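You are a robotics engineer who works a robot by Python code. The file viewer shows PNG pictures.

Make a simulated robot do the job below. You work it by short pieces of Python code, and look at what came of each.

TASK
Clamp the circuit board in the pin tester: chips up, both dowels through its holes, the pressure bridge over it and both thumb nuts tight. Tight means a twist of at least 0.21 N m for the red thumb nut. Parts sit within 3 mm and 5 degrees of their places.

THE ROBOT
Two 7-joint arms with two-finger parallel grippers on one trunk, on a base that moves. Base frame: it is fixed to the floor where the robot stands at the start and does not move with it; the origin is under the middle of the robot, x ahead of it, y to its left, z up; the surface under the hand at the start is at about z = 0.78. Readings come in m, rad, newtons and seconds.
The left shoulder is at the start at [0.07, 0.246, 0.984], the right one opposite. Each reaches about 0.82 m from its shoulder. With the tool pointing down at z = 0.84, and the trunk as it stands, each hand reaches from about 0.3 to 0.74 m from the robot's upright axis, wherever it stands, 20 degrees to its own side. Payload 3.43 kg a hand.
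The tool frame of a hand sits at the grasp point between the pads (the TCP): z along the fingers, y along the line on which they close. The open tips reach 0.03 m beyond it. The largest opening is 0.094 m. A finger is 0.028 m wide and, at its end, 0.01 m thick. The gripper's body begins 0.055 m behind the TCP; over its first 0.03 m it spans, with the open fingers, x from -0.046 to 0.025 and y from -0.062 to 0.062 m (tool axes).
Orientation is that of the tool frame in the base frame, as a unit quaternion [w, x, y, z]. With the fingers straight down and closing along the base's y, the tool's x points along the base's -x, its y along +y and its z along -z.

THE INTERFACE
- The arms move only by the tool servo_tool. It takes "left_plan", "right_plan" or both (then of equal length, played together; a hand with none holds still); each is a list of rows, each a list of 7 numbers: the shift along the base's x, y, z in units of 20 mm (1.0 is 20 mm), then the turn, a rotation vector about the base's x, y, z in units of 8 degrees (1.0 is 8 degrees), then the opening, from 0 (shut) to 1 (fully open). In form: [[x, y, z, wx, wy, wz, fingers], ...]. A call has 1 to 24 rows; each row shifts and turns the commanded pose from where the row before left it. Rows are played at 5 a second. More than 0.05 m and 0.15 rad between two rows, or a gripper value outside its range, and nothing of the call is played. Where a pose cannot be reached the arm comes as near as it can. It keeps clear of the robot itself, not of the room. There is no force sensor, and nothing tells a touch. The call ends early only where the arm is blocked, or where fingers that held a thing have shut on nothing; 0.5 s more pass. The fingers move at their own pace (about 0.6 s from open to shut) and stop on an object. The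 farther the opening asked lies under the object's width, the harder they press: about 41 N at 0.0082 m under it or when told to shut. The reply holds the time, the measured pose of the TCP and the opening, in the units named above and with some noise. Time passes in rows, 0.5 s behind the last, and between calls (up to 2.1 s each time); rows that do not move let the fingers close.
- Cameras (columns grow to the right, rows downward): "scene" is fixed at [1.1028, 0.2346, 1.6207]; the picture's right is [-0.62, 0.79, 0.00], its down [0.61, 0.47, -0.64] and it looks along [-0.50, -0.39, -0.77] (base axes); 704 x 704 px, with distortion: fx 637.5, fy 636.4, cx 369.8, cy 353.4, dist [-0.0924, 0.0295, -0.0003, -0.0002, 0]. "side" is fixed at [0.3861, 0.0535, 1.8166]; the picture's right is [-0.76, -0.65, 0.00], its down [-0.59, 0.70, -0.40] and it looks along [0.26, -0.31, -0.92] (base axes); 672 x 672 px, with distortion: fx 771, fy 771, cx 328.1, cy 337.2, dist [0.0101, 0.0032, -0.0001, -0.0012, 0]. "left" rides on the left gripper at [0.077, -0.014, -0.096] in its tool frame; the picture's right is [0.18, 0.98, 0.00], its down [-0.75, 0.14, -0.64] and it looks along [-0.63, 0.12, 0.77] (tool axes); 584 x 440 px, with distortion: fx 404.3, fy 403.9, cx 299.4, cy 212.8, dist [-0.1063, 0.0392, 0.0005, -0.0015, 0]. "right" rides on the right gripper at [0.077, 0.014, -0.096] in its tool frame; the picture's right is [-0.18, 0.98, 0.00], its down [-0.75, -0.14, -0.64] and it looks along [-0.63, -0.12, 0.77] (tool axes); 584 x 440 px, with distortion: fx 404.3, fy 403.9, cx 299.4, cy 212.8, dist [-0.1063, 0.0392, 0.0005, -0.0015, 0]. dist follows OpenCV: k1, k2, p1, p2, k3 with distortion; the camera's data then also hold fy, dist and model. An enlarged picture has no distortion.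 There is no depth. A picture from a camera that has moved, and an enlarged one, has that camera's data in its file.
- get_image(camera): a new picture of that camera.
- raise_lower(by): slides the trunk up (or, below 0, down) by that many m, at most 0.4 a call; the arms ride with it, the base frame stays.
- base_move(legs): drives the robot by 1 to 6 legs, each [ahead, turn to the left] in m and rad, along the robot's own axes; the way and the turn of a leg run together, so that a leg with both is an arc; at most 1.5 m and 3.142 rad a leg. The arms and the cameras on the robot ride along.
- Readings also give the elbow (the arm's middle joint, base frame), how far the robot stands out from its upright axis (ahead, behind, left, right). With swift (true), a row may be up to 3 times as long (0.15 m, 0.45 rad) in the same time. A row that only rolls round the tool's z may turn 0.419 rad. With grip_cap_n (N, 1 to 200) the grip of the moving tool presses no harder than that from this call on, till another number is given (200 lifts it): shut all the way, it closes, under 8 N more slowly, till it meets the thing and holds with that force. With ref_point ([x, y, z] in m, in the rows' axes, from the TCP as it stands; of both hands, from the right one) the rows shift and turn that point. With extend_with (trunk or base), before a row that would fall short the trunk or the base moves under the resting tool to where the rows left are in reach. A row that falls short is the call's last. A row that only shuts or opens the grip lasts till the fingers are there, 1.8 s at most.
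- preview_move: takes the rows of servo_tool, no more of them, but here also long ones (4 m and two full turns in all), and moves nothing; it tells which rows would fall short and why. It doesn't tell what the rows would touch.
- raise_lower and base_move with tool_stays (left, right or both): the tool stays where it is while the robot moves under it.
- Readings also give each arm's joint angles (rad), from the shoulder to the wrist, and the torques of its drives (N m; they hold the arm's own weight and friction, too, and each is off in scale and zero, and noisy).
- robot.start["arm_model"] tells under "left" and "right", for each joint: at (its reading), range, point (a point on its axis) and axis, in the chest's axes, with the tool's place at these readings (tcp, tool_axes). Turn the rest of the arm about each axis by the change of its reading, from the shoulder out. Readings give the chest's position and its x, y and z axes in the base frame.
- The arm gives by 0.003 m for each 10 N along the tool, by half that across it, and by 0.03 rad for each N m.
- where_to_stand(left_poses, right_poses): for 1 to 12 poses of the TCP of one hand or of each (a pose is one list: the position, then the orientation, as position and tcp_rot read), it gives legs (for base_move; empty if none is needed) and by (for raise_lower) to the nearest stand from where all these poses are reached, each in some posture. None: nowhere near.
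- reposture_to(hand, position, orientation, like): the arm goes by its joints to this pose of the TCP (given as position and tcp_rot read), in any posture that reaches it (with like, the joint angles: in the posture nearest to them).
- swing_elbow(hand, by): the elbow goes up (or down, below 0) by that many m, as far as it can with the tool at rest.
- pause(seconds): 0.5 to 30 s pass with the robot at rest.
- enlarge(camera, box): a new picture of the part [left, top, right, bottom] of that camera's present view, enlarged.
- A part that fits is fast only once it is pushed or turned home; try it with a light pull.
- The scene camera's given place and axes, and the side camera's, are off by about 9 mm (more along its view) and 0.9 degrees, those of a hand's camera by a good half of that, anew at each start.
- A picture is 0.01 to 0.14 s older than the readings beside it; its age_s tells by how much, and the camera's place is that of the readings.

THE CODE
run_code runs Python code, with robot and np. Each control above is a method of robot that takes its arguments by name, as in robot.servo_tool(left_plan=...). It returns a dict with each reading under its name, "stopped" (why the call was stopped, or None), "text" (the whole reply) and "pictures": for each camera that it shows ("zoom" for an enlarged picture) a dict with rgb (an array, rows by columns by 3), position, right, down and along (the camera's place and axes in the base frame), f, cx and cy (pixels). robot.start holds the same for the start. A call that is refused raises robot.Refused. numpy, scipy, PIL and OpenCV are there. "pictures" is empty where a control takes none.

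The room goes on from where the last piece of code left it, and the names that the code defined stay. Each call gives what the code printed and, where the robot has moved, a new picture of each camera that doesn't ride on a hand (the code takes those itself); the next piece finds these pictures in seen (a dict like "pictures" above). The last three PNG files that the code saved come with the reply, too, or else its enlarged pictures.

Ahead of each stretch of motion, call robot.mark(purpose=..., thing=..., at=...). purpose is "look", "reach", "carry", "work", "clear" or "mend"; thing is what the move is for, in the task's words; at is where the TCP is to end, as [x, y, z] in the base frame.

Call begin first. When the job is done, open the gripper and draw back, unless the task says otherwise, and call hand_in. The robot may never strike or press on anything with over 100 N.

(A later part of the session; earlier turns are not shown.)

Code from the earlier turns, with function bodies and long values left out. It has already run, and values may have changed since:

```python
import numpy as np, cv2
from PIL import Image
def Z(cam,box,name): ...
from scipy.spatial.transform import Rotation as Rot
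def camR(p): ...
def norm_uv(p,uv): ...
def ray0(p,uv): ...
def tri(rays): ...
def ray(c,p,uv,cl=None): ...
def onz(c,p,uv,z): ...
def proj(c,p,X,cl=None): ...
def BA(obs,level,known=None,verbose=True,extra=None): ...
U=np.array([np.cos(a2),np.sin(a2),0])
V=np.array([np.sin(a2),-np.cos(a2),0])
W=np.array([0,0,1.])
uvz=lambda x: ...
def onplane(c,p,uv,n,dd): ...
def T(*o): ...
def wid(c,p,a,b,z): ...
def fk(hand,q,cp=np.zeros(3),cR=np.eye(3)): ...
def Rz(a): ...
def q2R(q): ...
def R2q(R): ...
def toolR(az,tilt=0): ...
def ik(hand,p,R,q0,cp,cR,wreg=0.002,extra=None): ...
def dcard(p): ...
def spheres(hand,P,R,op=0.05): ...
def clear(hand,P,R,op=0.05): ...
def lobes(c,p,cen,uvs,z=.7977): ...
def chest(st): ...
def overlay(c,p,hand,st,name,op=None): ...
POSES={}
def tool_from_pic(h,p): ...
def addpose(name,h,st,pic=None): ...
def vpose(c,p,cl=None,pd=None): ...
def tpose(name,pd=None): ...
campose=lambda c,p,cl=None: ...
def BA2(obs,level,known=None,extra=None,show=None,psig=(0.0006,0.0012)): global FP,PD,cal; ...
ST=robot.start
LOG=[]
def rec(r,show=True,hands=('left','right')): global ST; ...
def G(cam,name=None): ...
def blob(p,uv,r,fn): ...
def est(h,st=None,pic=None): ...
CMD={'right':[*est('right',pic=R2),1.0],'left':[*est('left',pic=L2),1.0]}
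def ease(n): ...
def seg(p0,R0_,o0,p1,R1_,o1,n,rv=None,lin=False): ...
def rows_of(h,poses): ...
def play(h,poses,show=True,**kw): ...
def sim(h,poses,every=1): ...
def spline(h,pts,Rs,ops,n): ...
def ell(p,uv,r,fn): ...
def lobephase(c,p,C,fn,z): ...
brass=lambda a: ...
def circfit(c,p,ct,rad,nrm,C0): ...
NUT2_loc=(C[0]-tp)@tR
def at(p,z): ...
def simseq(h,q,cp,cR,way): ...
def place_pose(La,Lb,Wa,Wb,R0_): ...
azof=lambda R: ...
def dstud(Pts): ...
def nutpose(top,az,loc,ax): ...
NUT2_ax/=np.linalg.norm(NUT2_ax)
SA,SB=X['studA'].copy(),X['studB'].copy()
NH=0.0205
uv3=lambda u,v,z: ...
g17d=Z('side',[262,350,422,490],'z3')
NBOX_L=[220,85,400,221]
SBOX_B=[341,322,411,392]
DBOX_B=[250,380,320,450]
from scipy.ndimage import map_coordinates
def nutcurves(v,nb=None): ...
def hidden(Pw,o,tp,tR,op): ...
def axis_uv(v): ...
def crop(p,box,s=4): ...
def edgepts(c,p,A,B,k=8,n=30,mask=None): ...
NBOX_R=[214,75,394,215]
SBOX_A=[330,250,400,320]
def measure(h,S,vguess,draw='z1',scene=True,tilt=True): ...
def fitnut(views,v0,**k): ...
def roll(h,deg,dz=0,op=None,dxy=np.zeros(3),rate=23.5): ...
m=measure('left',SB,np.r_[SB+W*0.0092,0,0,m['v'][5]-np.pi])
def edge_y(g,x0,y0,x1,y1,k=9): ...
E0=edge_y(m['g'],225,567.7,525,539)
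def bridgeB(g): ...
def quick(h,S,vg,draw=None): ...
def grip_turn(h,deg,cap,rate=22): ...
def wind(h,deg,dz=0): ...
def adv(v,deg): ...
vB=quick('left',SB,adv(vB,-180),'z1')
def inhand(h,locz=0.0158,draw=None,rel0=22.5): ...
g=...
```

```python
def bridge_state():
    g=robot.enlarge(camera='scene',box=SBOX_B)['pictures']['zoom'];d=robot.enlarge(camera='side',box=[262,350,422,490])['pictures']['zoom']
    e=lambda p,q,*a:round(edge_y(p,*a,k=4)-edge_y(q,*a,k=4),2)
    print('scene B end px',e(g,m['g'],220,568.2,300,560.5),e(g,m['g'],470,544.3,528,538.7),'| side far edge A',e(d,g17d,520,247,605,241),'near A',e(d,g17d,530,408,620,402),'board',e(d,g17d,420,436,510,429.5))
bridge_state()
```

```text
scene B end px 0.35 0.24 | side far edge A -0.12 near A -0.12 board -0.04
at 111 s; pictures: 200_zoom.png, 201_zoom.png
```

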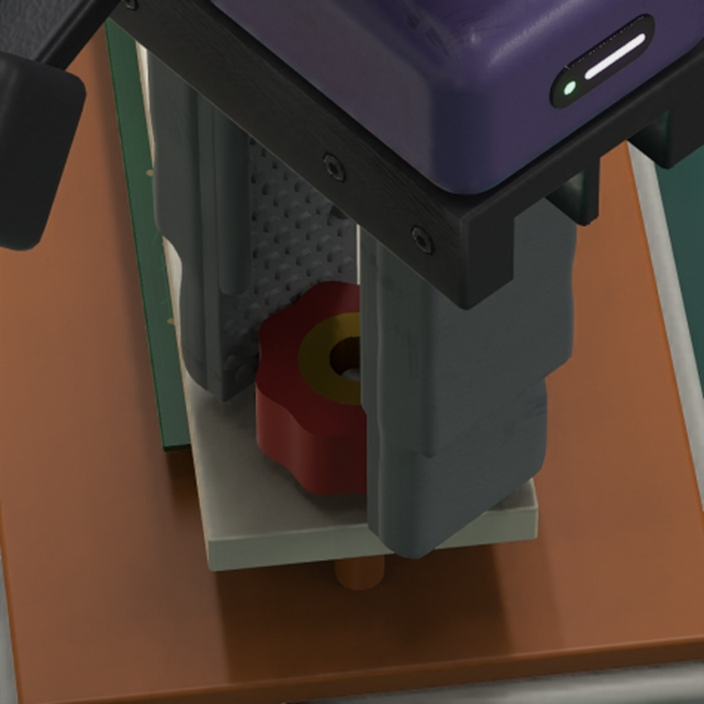

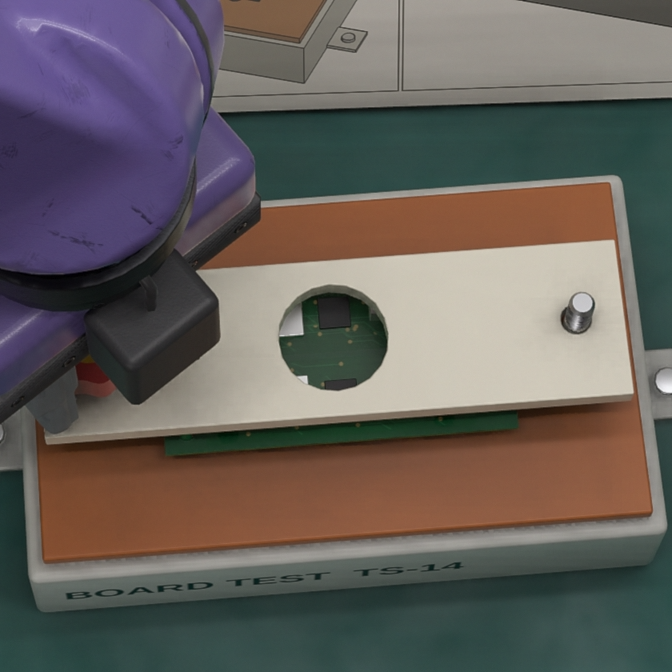

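```python
play('left',roll('left',-25,-0.0001,rate=10),show=False)
rel,b,g=inhand('left',draw='z1');bridge_state()
```

```text
t 112.1 az -35.2 rel 22.8 loc [ 0.6 -0.  15.5] 0.22 bridgeB -0.3 q7 -1.136 tau7 -0.07 lag 0.03 op 0.0311
scene B end px 1.18 0.87 | side far edge A -0.66 near A -0.62 board -0.09
at 112 s; pictures: scene, side, z1.png
```

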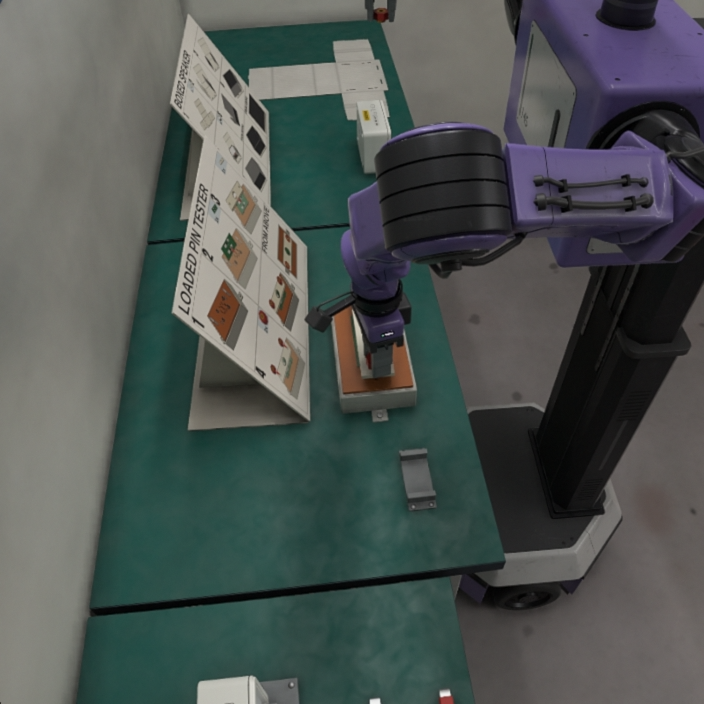

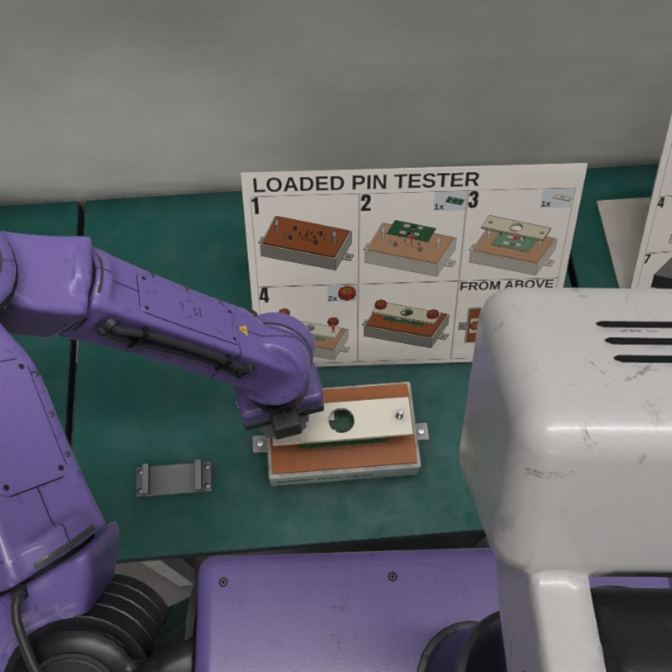

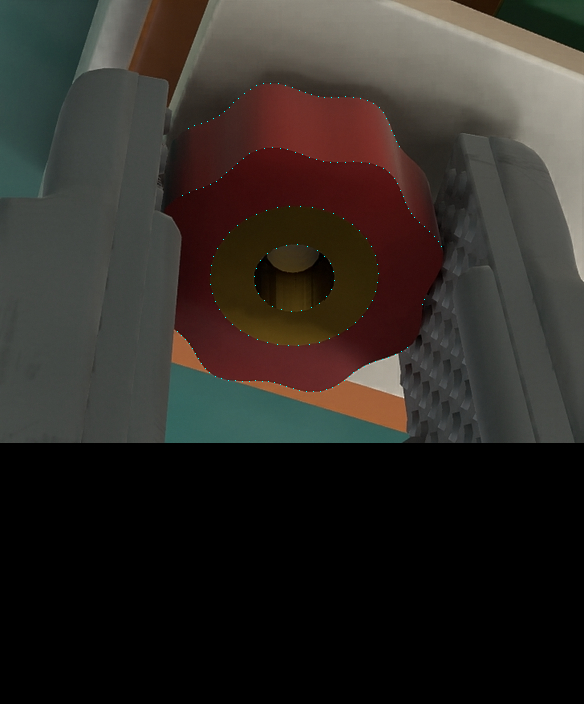

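```python
def play2(pl,pr,**kw):
    r=rec(robot.servo_tool(left_plan=rows_of('left',pl),right_plan=rows_of('right',pr),**kw))
    for h,ch in(('left',pl),('right',pr)): CMD[h]=[ch[-1][0].copy(),ch[-1][1].copy(),ch[-1][2]]
    if r['stopped']: raise RuntimeError('stopped')
GRIP_B=[CMD['left'][0].copy(),azof(CMD['left'][1])];print(GRIP_B,uvz(GRIP_B[0]-SB))
p,R,_=CMD['left'];a0=azof(R)
park=uv3(.475,.475,.885)
CMD['left'][2]=.47
pp=spline('left',[p+W*0.024,p+W*0.032+U*0.04-V*.008,park],[R]*3,[.47]*3,15)
w=np.r_[0,0.5,np.ones(11),0.7,0.3];az=a0+90*np.cumsum(w)/w.sum()
pathL=[(q,toolR(a),.47) for (q,_,_),a in zip(pp,az)];pathL+= [pathL[-1]]*9
az0=azof(CMD['right'][1]);azA=220
hovA,RA=nutpose(SA+W*(NH+0.007),azA,NUT2_loc,NUT2_ax)
pp=spline('right',[uv3(-.2,.54,1.07),uv3(-.02,.58,1.005),hovA+W*.03-U*.04+V*.01,hovA+W*.012-U*.003,hovA],[CMD['right'][1]]*5,[0]*5,24)
w=np.r_[0.6,0.9,np.ones(20),0.85,0.4];az=az0+(azA-az0)*np.cumsum(w)/w.sum()
pathR=[(q,nutpose(SA,a,NUT2_loc,NUT2_ax)[1],0) for (q,_,_),a in zip(pp,az)]
print(np.abs(rows_of('right',pathR)).max(0),np.abs(rows_of('left',pathL)).max(0))
sim('left',pathL[:15],4);sim('right',pathR,6)
print(np.round([dstud((q+R_@(NUT2_loc-NUT2_ax*NH))[None]) for q,R_,o in pathR[-5:]],3))
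pv=robot.preview_move(left_plan=rows_of('left',pathL),right_plan=rows_of('right',pathR))['text'];print(pv);assert pv.startswith('every')
robot.mark(purpose='clear',thing='red thumb nut on the near stud',at=[float(a) for a in park])
play('left',[(p,R,.47)],show=False)
robot.mark(purpose='carry',thing='red thumb nut for the far stud',at=[float(a) for a in hovA-W*.016])
play2(pathL,pathR,grip_cap_n=30)
R30=G('right','z1');addpose('R30','right',ST,R30);R30['pose']='R30'
g30s=Z('scene',SBOX_A,'z2');DBOX_A=[365,375,435,445];g30d=Z('side',DBOX_A,'z3')
```

```text
[array([ 0.6186, -0.1382,  0.8984]), np.float64(-35.20000000000006)] [0.0009 0.0006 0.0217]
[1.3535 1.1989 0.6614 0.0001 0.0051 1.0325 0.    ] [0.4837 0.696  0.4975 0.     0.     0.9    0.47  ]
0 [0.3448 0.5318 0.9075] 0.0 [ 2.05  0.46  0.62  2.2  -1.36 -0.88 -1.15] elb [0.574 0.504 1.341] ('cam', 0.116, 'cam', 0.313)
4 [0.3704 0.5277 0.9296] 0.0 [ 2.19  0.52  0.54  2.28 -1.31 -0.85 -0.79] elb [0.592 0.483 1.367] ('fing', 0.13, 'cam', 0.339)
8 [0.4234 0.5077 0.9234] 0.0 [ 2.3   0.63  0.34  2.38 -1.45 -0.78 -0.35] elb [0.626 0.457 1.376] ('fing', 0.148, 'wrist', 0.388)
12 [0.4635 0.4843 0.8975] 0.0 [ 2.29  0.75  0.18  2.43 -1.67 -0.76  0.18] elb [0.657 0.441 1.359] ('fing', 0.167, 'wrist', 0.411)
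14 [0.475 0.475 0.885] 0.0 [ 2.26  0.81  0.14  2.43 -1.77 -0.77  0.32] elb [0.669 0.436 1.346] ('fing', 0.175, 'wrist', 0.421)
0 [-0.3313  0.4483  1.1251] 0.0 [ 2.86 -0.03 -0.87  2.17  0.18 -0.68  1.01] elb [-0.04   0.329  1.511] ('cam', 0.351, 'wrist', 0.44)
6 [-0.2245  0.5256  1.0803] 0.0 [ 2.96  0.07 -0.51  2.33 -0.11 -0.37  0.57] elb [-0.06   0.306  1.517] ('fing', 0.274, 'body', 0.388)
12 [-0.0573  0.5786  1.0183] 0.0 [ 2.77  0.12 -0.06  2.36 -0.39 -0.11  0.27] elb [-0.063  0.361  1.495] ('fing', 0.127, 'body', 0.35)
18 [0.1064 0.5527 0.9642] 0.0 [ 2.52  0.01  0.32  2.3  -0.67  0.01 -0.02] elb [-0.022  0.423  1.457] ('fing', 0.128, 'body', 0.36)
23 [0.1865 0.5313 0.9192] 0.0 [ 2.24  0.    0.51  2.12 -0.88 -0.15 -0.28] elb [-0.018  0.474  1.397] ('fing', 0.132, 'wrist', 0.369)
[0.072 0.05  0.032 0.02  0.007]
every row is in reach
t 118.0 base [0.2836, 0.0372, -0.838] chest [0.2835, 0.0386, 1.2399]
left [0.6723, -0.0064, 0.885] [0.0, 0.887, 0.462, 0.0] op 0.0439 q [2.258, 0.798, 0.141, 2.429, -1.78, -0.759, 0.339] tau [11.5, -3.71, 4.83, 1.78, 0.03, -0.07, -0.02] elb [0.6675 0.4372 1.3476]
right [0.5063, -0.2488, 0.9194] [0.145, -0.34, 0.928, 0.055] op 0.0307 q [2.248, -0.016, 0.503, 2.117, -0.771, -0.138, -0.389] tau [12.72, 2.77, 3.25, -1.85, -0.02, 0.25, 0.01] elb [-0.0127  0.4717  1.4006]
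at 118 s; pictures: scene, side, z1.png, z2.png, z3.png
```

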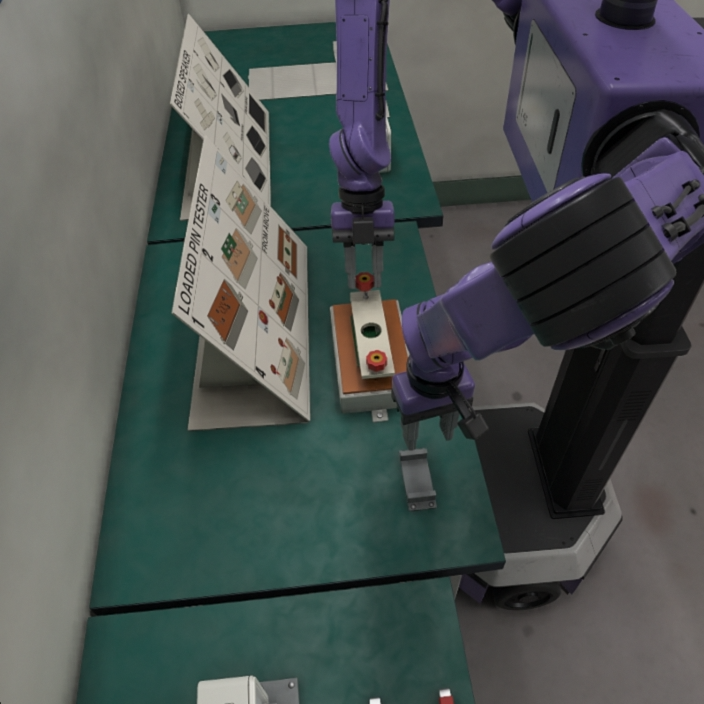

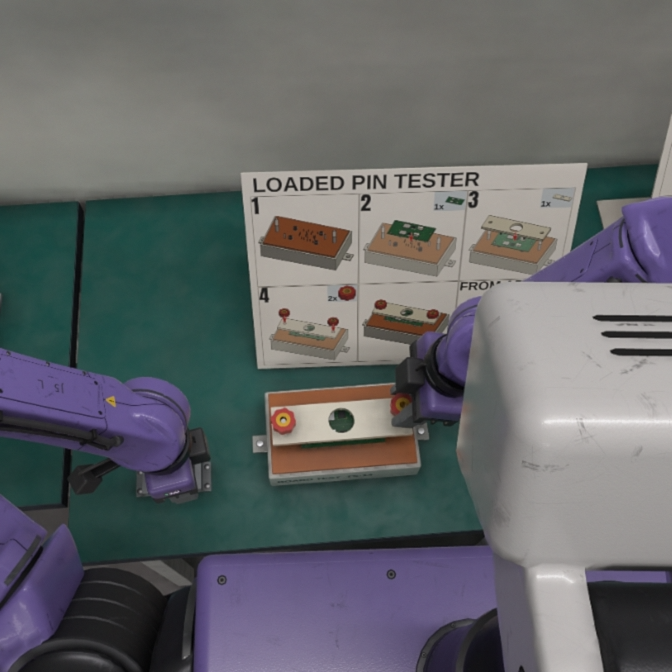

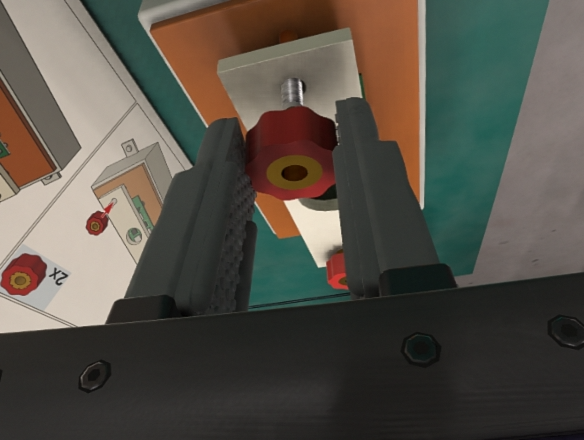

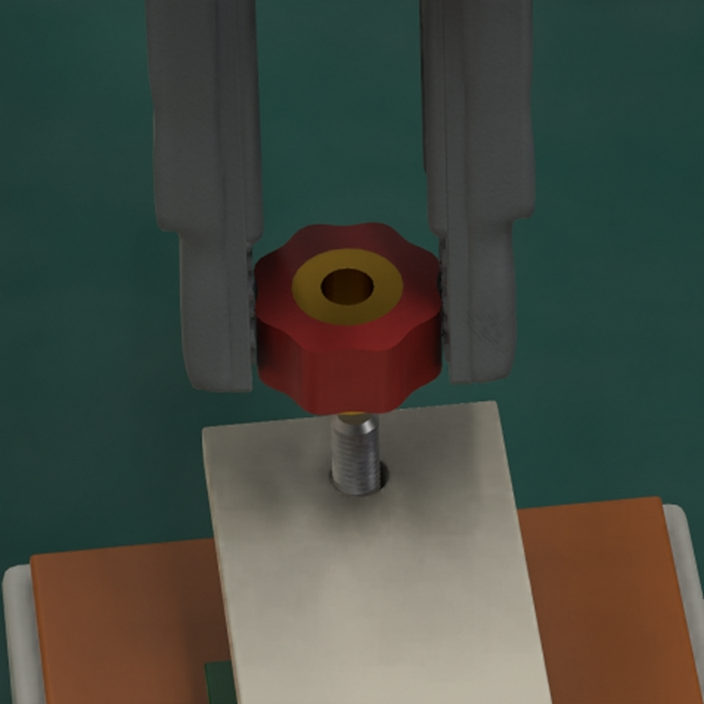

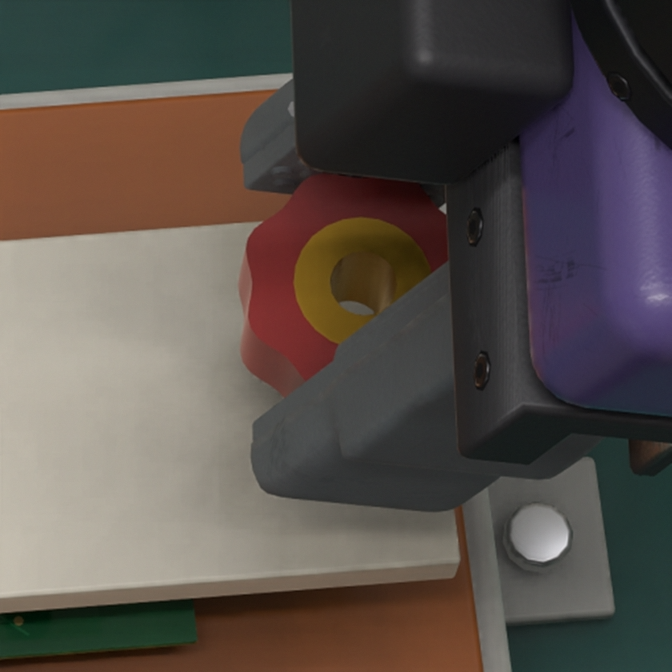

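```python
tp,tR=tpose('R30');x,e=T(('scene',g30s,(347,286.5)),('side',g30d,(363.5,283.5)));print(uvz(x-SA)*1000,e)
vA,n,e=fitnut([('scene',g30s),('side',g30d)],np.r_[x,0,0,np.radians(220+22.5)],hand=(tp,tR,.0307),draw='z1')
print(uvz(vA[:3]-SA)*1000,axis_uv(vA),np.degrees(vA[5]),n,e,(vA[:3]-tp)@tR)
r30a=Z('right',NBOX_R,'z2');r30a['pose']='R30'
vh,n,e=fitnut([('right',r30a)],np.r_[tp+tR@NUT2_loc,0,0,vA[5]],hand=(tp,tR,.0307));print('hand',uvz(vh[:3]-SA)*1000,axis_uv(vh),n,e)
# nut B as a check of the method
gs=robot.enlarge(camera='scene',box=SBOX_B)['pictures']['zoom'];gd=robot.enlarge(camera='side',box=DBOX_B)['pictures']['zoom']
vB,n,e=fitnut([('scene',gs),('side',gd)],np.r_[SB+W*.0057,0,0,np.radians(-35.2+22.8)]);print('B',uvz(vB[:3]-SB)*1000,axis_uv(vB),np.degrees(vB[5]),n,e)
```

```text
[-0.1943  0.6331 28.061 ] [np.float64(8.88935893432016e-05), np.float64(8.889358934329513e-05)]
[-0.1323  0.6914 28.1999] [ 0.19 -0.03] 242.7308037406965 [212, 80] 0.26 [-0.0017 -0.0006  0.0157]
hand [ 1.6514  0.3646 27.0307] [0.06 0.07] [202] 0.25
B [ 0.0344 -0.0051  5.7232] [-0.02 -0.06] -12.579077102623202 [246, 246] 0.26
at 118 s; pictures: z1.png, z2.png
```

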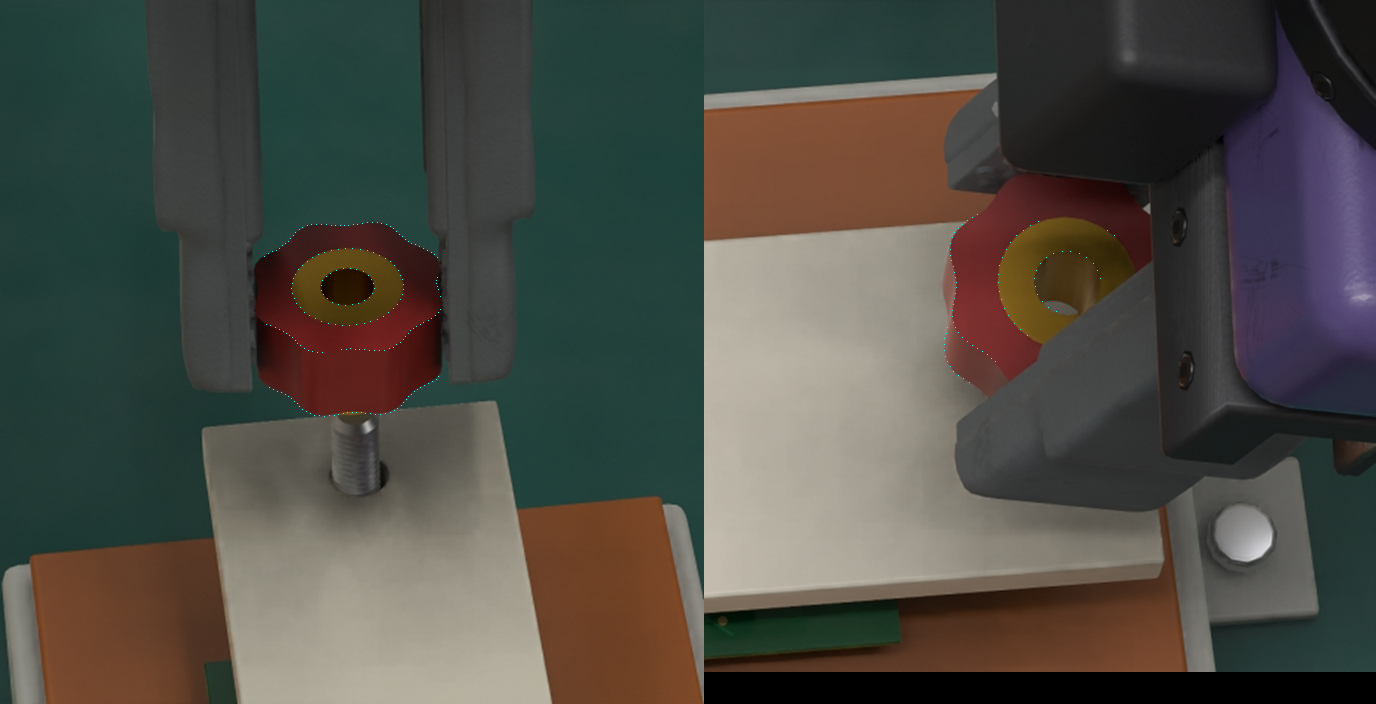

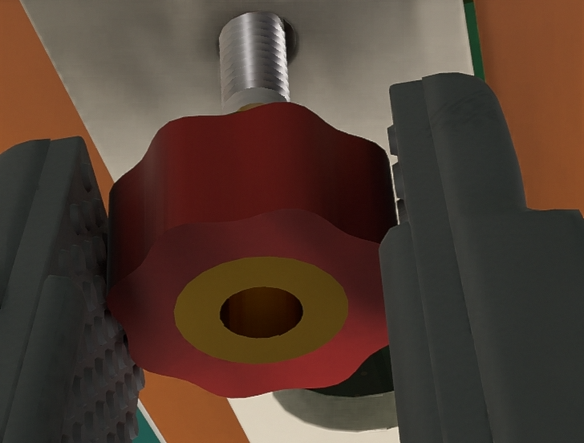

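```python
p,R,_=CMD['right'];c=p+U*0.00013-V*0.0007
play('right',[(c-W*d,R,0) for d in(.002,.0045,.007,.009,.011,.013,.015,.0165,.0173)])
tp,tR=est('right');gs=robot.enlarge(camera='scene',box=SBOX_A)['pictures']['zoom'];gd=robot.enlarge(camera='side',box=DBOX_A)['pictures']['zoom']
vA,n,e=fitnut([('scene',gs),('side',gd)],np.r_[SA+W*.0115,0,0,vA[5]],hand=(tp,tR,.0307),draw='z1',ks=(14,10,6,4,3,3))
print(uvz(vA[:3]-SA)*1000,axis_uv(vA),np.degrees(vA[5]),n,e,(vA[:3]-tp)@tR)
```

```text
t 119.9 base [0.2836, 0.0372, -0.838] chest [0.2832, 0.0385, 1.2399]
right [0.5063, -0.2491, 0.9033] [0.145, -0.339, 0.928, 0.053] op 0.0307 q [2.21, -0.061, 0.475, 2.093, -0.785, -0.082, -0.394] tau [11.33, 1.79, 3.54, -0.43, 0.13, -0.11, 0.05] elb [0.0014 0.4789 1.3911]
  err mm [ 0.5 -0.2  1.4] deg [-0.11  0.14  0.14]
[-0.0129  0.0488 10.6792] [-0.12 -0.12] 242.5569018131707 [215, 80] 0.25 [-0.0018 -0.0004  0.0171]
at 120 s; pictures: scene, side, z1.png
```

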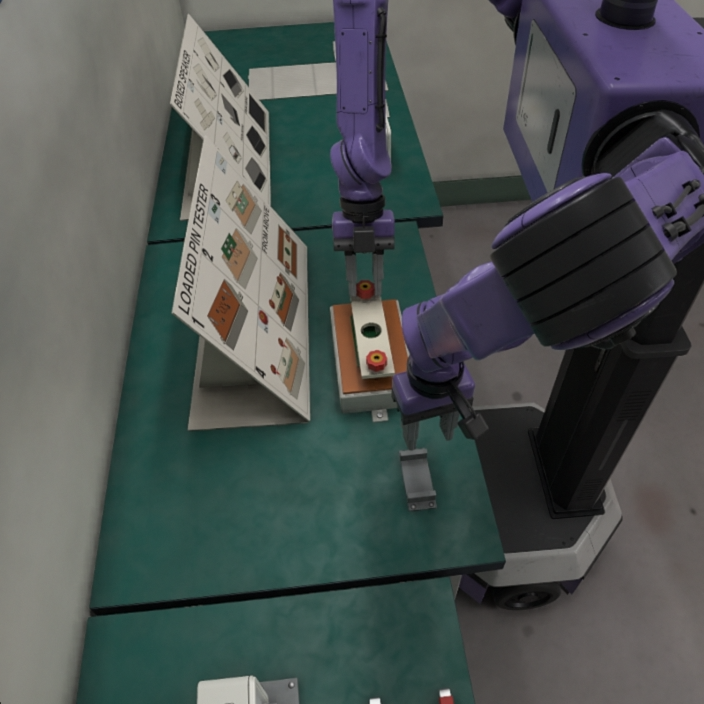

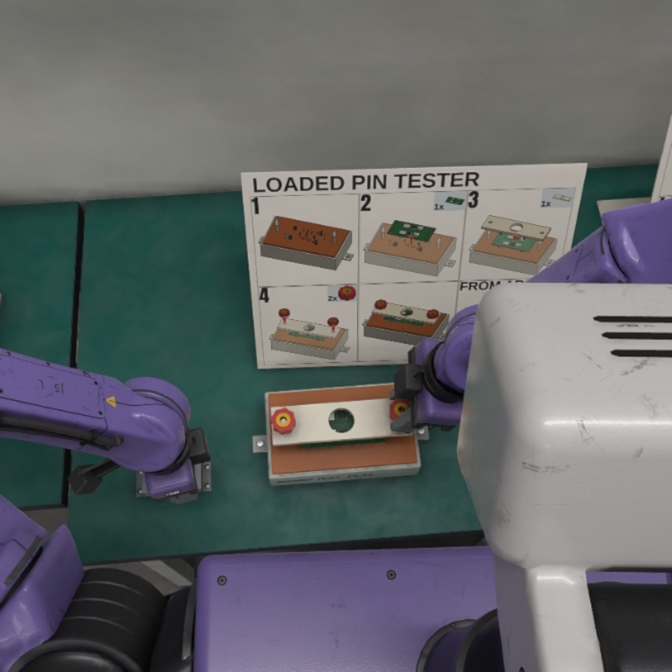

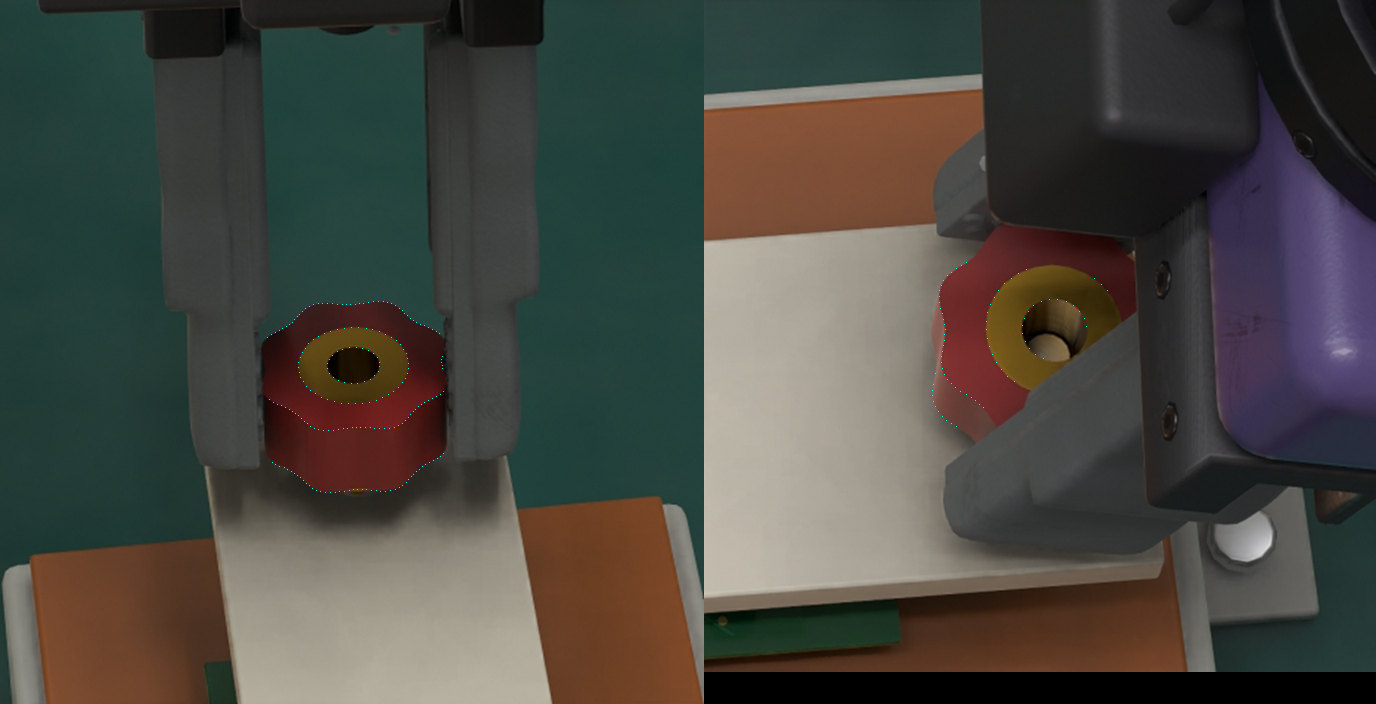

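```python
p,R,_=CMD['right']
offR=vA[:3]-(p+R@NUT2_loc);print(uvz(offR)*1000)
pv_=vA[:3]+W*0.0157-offR
robot.mark(purpose='work',thing='red thumb nut on the far stud',at=[float(a) for a in pv_-W*.005])
un=seg(p,R,.45,pv_,toolR(235),.45,3,lin=True)
old=CMD['right'];CMD['right']=[pv_,toolR(235),.45];rl=roll('right',165,0,rate=23.5);CMD['right']=old
path=[(p,R,.45)]+un+rl
print([round(np.linalg.norm(r[3:6])*8,1) for r in rows_of('right',path)])
pv=robot.preview_move(right_plan=rows_of('right',path+[(pv_,toolR(a),.45) for a in np.linspace(400,40,10)[1:]]))['text'];print(pv);assert pv.startswith('every')
play('right',path)
vA=quick('right',SA,vA,'z2');_=inhand('right',draw='z1')
```

```text
[-0.1429  0.7488  0.4792]
[np.float64(0.0), np.float64(7.8), np.float64(7.8), np.float64(7.8), np.float64(12.8), np.float64(23.2), np.float64(23.2), np.float64(23.2), np.float64(23.2), np.float64(23.2), np.float64(23.2), np.float64(12.8)]
every row is in reach
t 123.1 base [0.2836, 0.0372, -0.838] chest [0.2832, 0.039, 1.2395]
right [0.5098, -0.2418, 0.9032] [0.002, 0.939, 0.343, -0.001] op 0.0427 q [1.878, 0.18, 0.866, 1.97, -1.237, -1.016, -2.754] tau [14.17, 0.48, 6.64, -0.57, 0.09, -0.02, 0.06] elb [-0.0619  0.5102  1.308 ]
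  err mm [-0.6  2.2  0.9] deg [-0.25  0.03  0.13]
t 123.1 nut [-0.01  0.08 10.69] phase 242.4 rel 22.3 [232] 0.25 bridgeB -0.27 q7 -2.754 tau7 0.06 lag 0.13 op 0.0427
t 123.1 az 40.2 rel 22.1 loc [ 0.5  1.7 15.7] 0.23 bridgeB -0.27 q7 -2.754 tau7 0.06 lag 0.21 op 0.0427
at 123 s; pictures: scene, side, z2.png, z1.png
```

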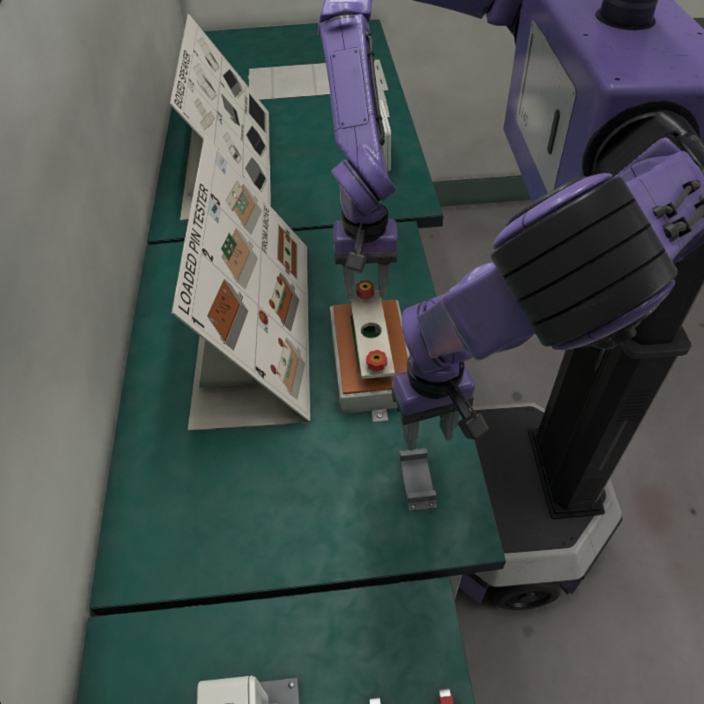

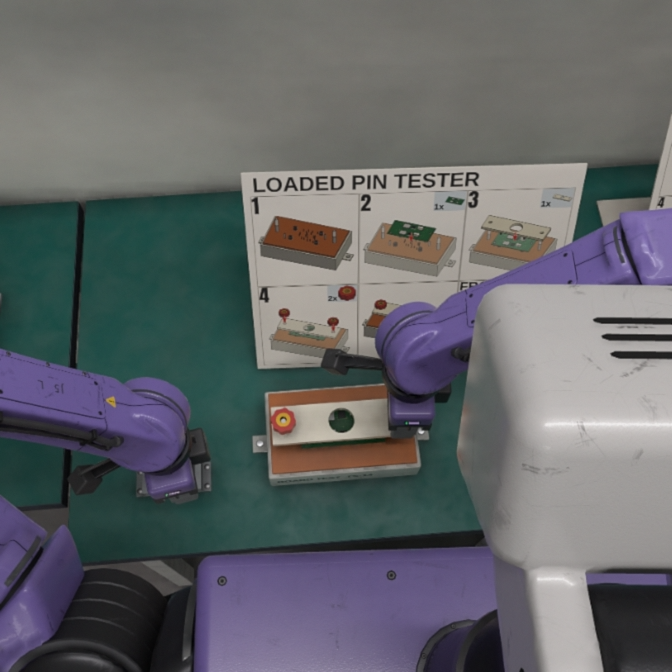

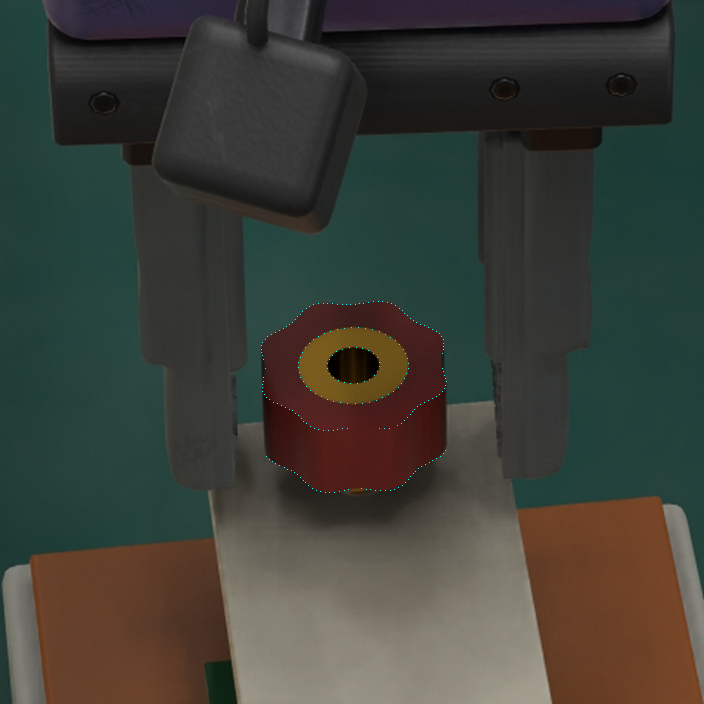

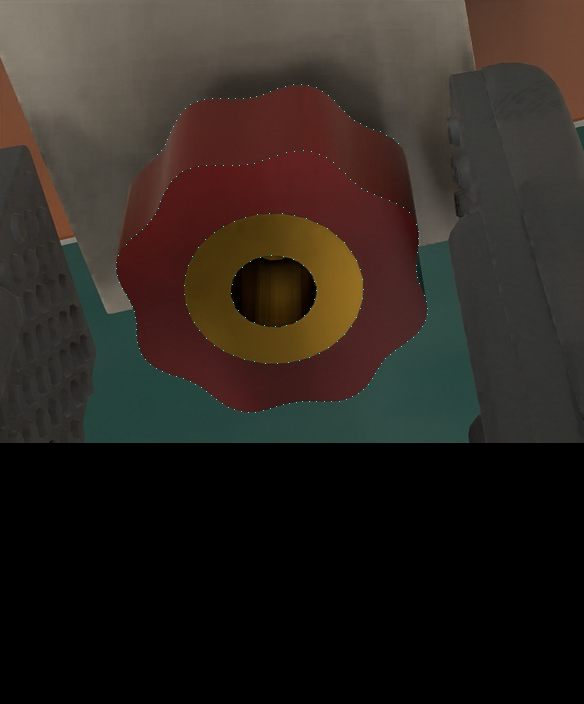

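```python
p,R,_=CMD['right'];p=p+R@np.array([0.0003,0.0014,0])
old=CMD['right'];CMD['right']=[p,R,0];st=roll('right',-360,-0.0016,rate=22);CMD['right']=old
play('right',[(p,R,.42),(p,R,0),(p,R,0)]+st,grip_cap_n=12,show=False)
z0=vA[2];vA=quick('right',SA,adv(vA,-360),'z1');_=inhand('right',draw='z2');print(ST['right_joint angles'],ST['right_joint torques'])
for i in range(2):
    if abs(vA[2]-z0+0.00125)>0.0002 or abs(ST['right_joint torques'][6])>0.2: break
    wind('right',360);_=inhand('right')
    grip_turn('right',-360,12)
    z0=vA[2];vA=quick('right',SA,adv(vA,-360),'z1');print(ST['right_joint angles'],ST['right_joint torques'])
```

```text
t 128.7 nut [-0.01  0.08  9.42] phase -117.4 rel 22.6 [204] 0.24 bridgeB -0.27 q7 2.894 tau7 0.1 lag -0.01 op 0.0311
t 128.7 az 39.9 rel 22.4 loc [ 0.1 -0.1 15.3] 0.22 bridgeB -0.27 q7 2.894 tau7 0.1 lag -0.05 op 0.0311
[2.283, -0.316, 0.532, 1.963, -0.531, -0.417, 2.894] [12.51, 3.97, 2.26, -2.03, 0.13, 0.2, 0.1]
t 133.0 az 40.1 rel 22.4 loc [ 0.7 -0.8 14.9] 0.22 bridgeB -0.27 q7 -2.672 tau7 0.0 lag 0.06 op 0.042
t 138.4 nut [-0.01  0.08  8.19] phase -477.4 rel 23.0 [213] 0.24 bridgeB -0.27 q7 2.929 tau7 0.09 lag -0.38 op 0.0311
[2.267, -0.305, 0.532, 1.962, -0.574, -0.417, 2.929] [12.92, 4.1, 2.1, -2.44, 0.12, 0.05, 0.09]
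t 142.8 az 40.2 rel 22.3 loc [-0.  -0.8 14.6] 0.23 bridgeB -0.27 q7 -2.67 tau7 0.02 lag 0.21 op 0.042
t 148.1 nut [-0.01  0.07  6.93] phase -837.2 rel 22.6 [212] 0.25 bridgeB -0.27 q7 2.972 tau7 0.1 lag 0.13 op 0.031
[2.248, -0.284, 0.539, 1.96, -0.634, -0.431, 2.972] [12.94, 3.74, 1.5, -1.74, 0.08, -0.38, 0.1]
at 148 s; pictures: scene, side, z2.png, z1.png
```

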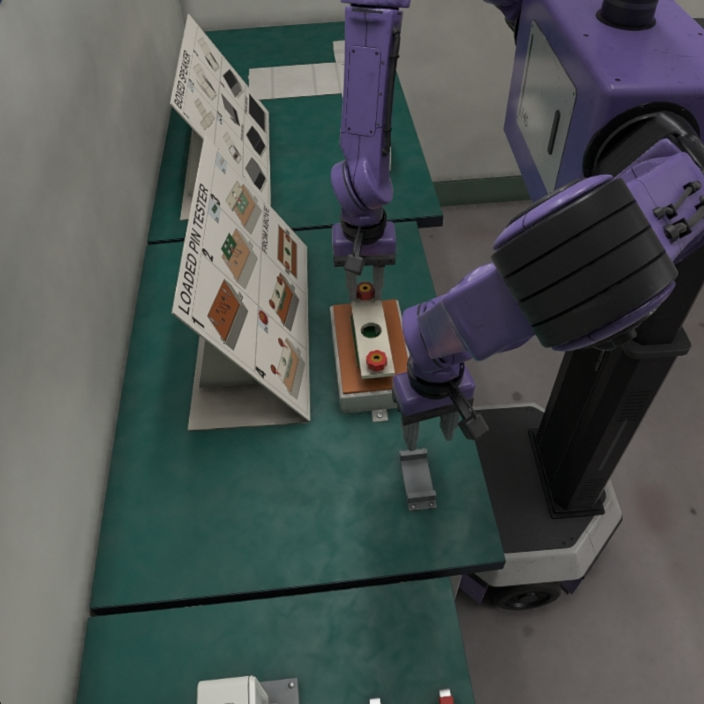

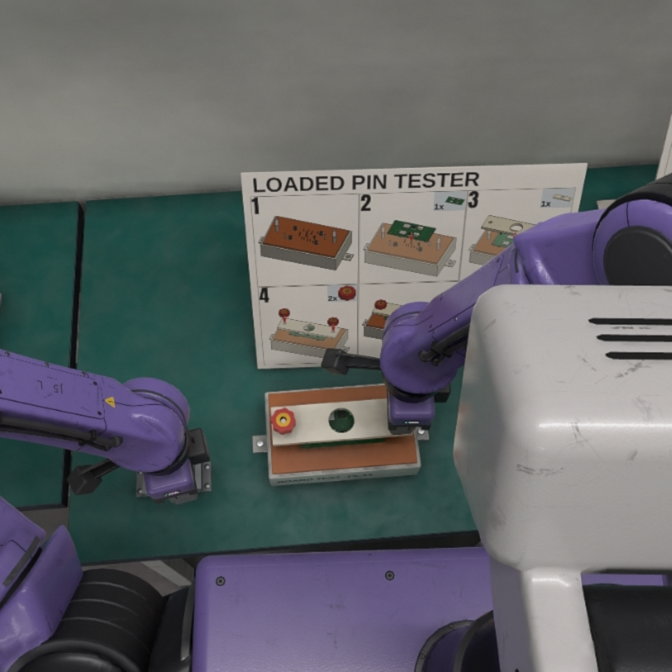

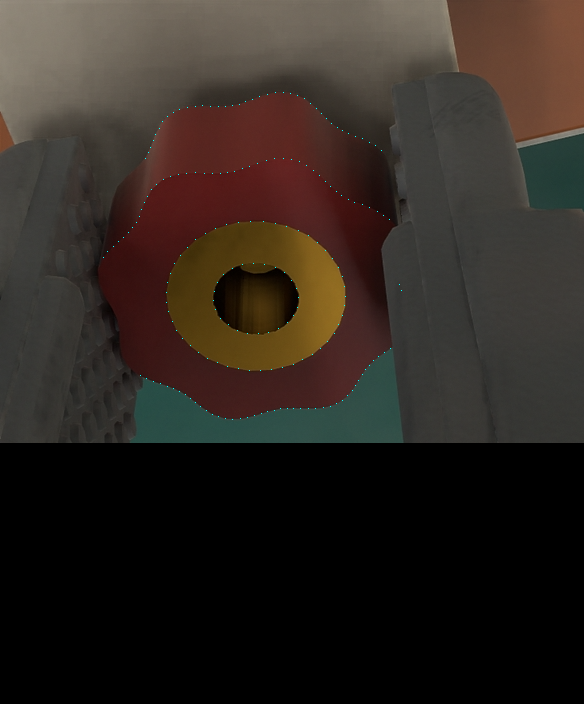

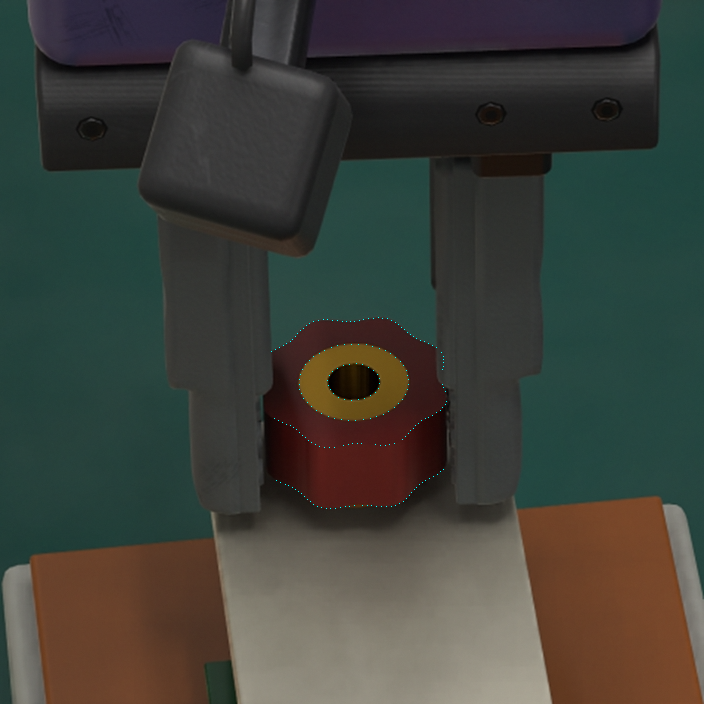

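```python
p,R,_=CMD['right'];CMD['right'][2]=0.45
play('right',[(p,R,.45)]+roll('right',360,0.0005,dxy=R@np.array([0,-0.0005,0]),rate=23.5),show=False);_=inhand('right')
grip_turn('right',-180,12,rate=20);vA=quick('right',SA,adv(vA,-180))
turned=180
for i in range(6):
    if ST['right_joint torques'][6]>0.17: break
    play('right',roll('right',-28,-0.0001,rate=14),show=False);turned+=28
    rel,b,g=inhand('right',locz=.015,draw='z1')
    if abs(rel-22.6)>1.5: break
print(turned)
```

```text
t 152.5 az 40.0 rel 22.7 loc [ 0.3  0.1 14.3] 0.24 bridgeB -0.28 q7 -2.663 tau7 0.0 lag 0.01 op 0.042
t 156.2 nut [-0.01  0.08  6.32] phase -1017.2 rel 23.0 [207] 0.24 bridgeB -0.27 q7 0.389 tau7 0.1 lag -0.23 op 0.0307
t 157.3 az -167.8 rel 22.6 loc [ 0.2 -0.2 13.9] 0.24 bridgeB -0.27 q7 0.846 tau7 0.12 lag 0.19 op 0.0307
t 158.5 az 164.0 rel 22.8 loc [ 0.2 -0.2 13.9] 0.23 bridgeB -0.27 q7 1.307 tau7 0.11 lag -0.01 op 0.0307
t 159.6 az 136.2 rel 22.7 loc [ 0.2 -0.2 13.9] 0.23 bridgeB -0.26 q7 1.745 tau7 0.09 lag 0.18 op 0.0307
t 160.6 az 108.3 rel 22.7 loc [ 0.2 -0.1 13.9] 0.24 bridgeB -0.23 q7 2.157 tau7 0.09 lag 0.25 op 0.0307
t 162.1 az 80.1 rel 22.8 loc [ 0.2 -0.2 13.9] 0.23 bridgeB -0.2 q7 2.543 tau7 0.03 lag 0.12 op 0.0307
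t 163.2 az 52.4 rel 22.8 loc [ 0.3 -0.2 13.9] 0.24 bridgeB -0.16 q7 2.876 tau7 0.15 lag 0.38 op 0.0307
348
at 163 s; pictures: scene, side, z1.png
```

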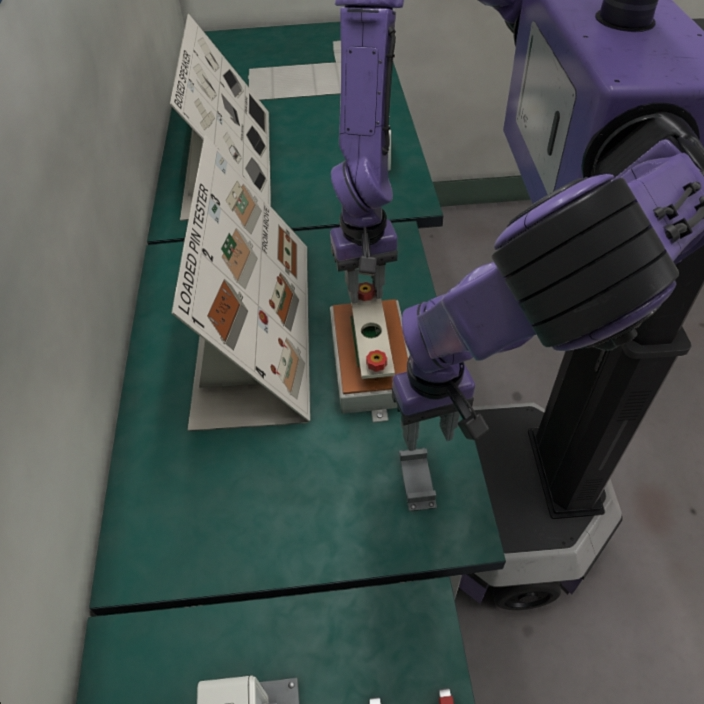

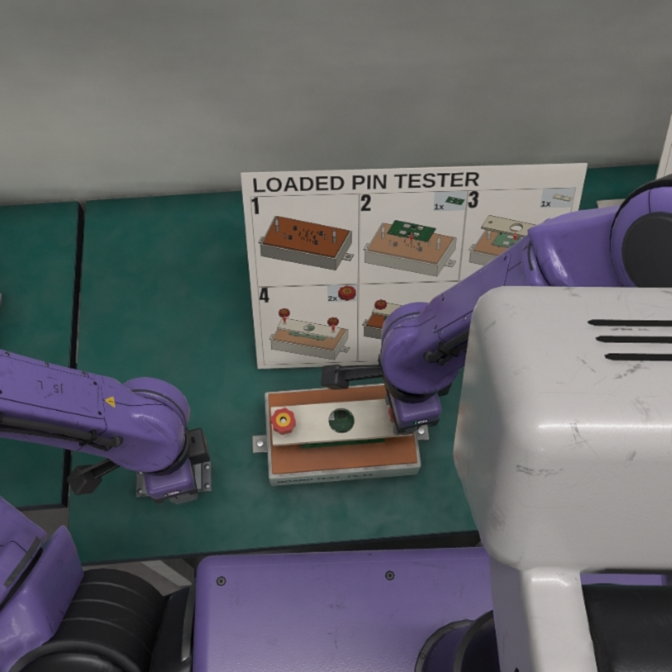

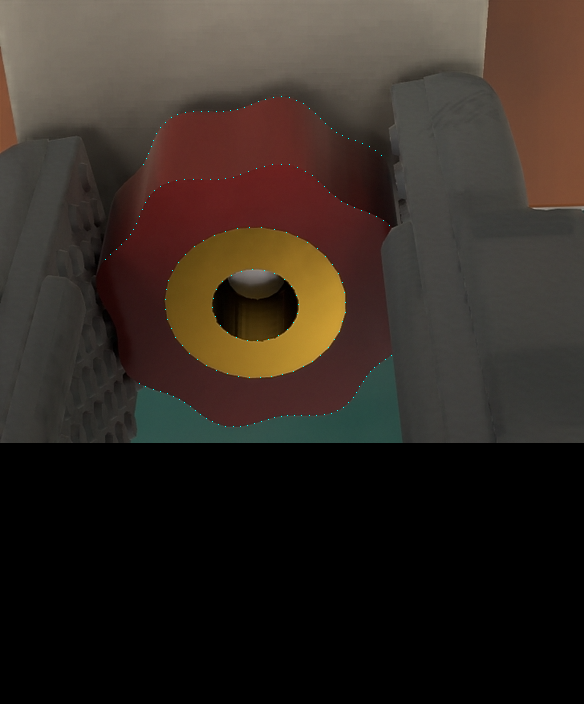

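```python
vA=quick('right',SA,adv(vA,-168))
wind('right',225,0.0007);_=inhand('right',locz=.015)
grip_turn('right',-12,14,rate=8);rel,b,g=inhand('right',locz=.015,draw='z1')
turned=12
for i in range(10):
    if ST['right_joint torques'][6]>0.25 or abs(rel-22.7)>1.5: break
    play('right',roll('right',-15,-0.00005,rate=8),show=False);turned+=15
    rel,b,g=inhand('right',locz=.015,draw='z1')
print(turned)
```

```text
t 163.2 nut [-0.01  0.08  5.73] phase -1184.4 rel 23.2 [175] 0.23 bridgeB -0.16 q7 2.876 tau7 0.15 lag 0.36 op 0.0307
t 166.8 az -82.7 rel 22.9 loc [-0.6  0.5 16.7] 0.24 bridgeB -0.17 q7 -0.576 tau7 0.09 lag 0.34 op 0.042
t 169.2 az -94.8 rel 22.9 loc [-0.1 -0.2 16. ] 0.23 bridgeB -0.16 q7 -0.372 tau7 0.19 lag 0.2 op 0.0309
t 170.2 az -109.3 rel 26.2 loc [-0.4 -0.1 16. ] 0.24 bridgeB -0.14 q7 -0.124 tau7 0.25 lag 0.65 op 0.0309
27
at 170 s; pictures: scene, side, z1.png
```

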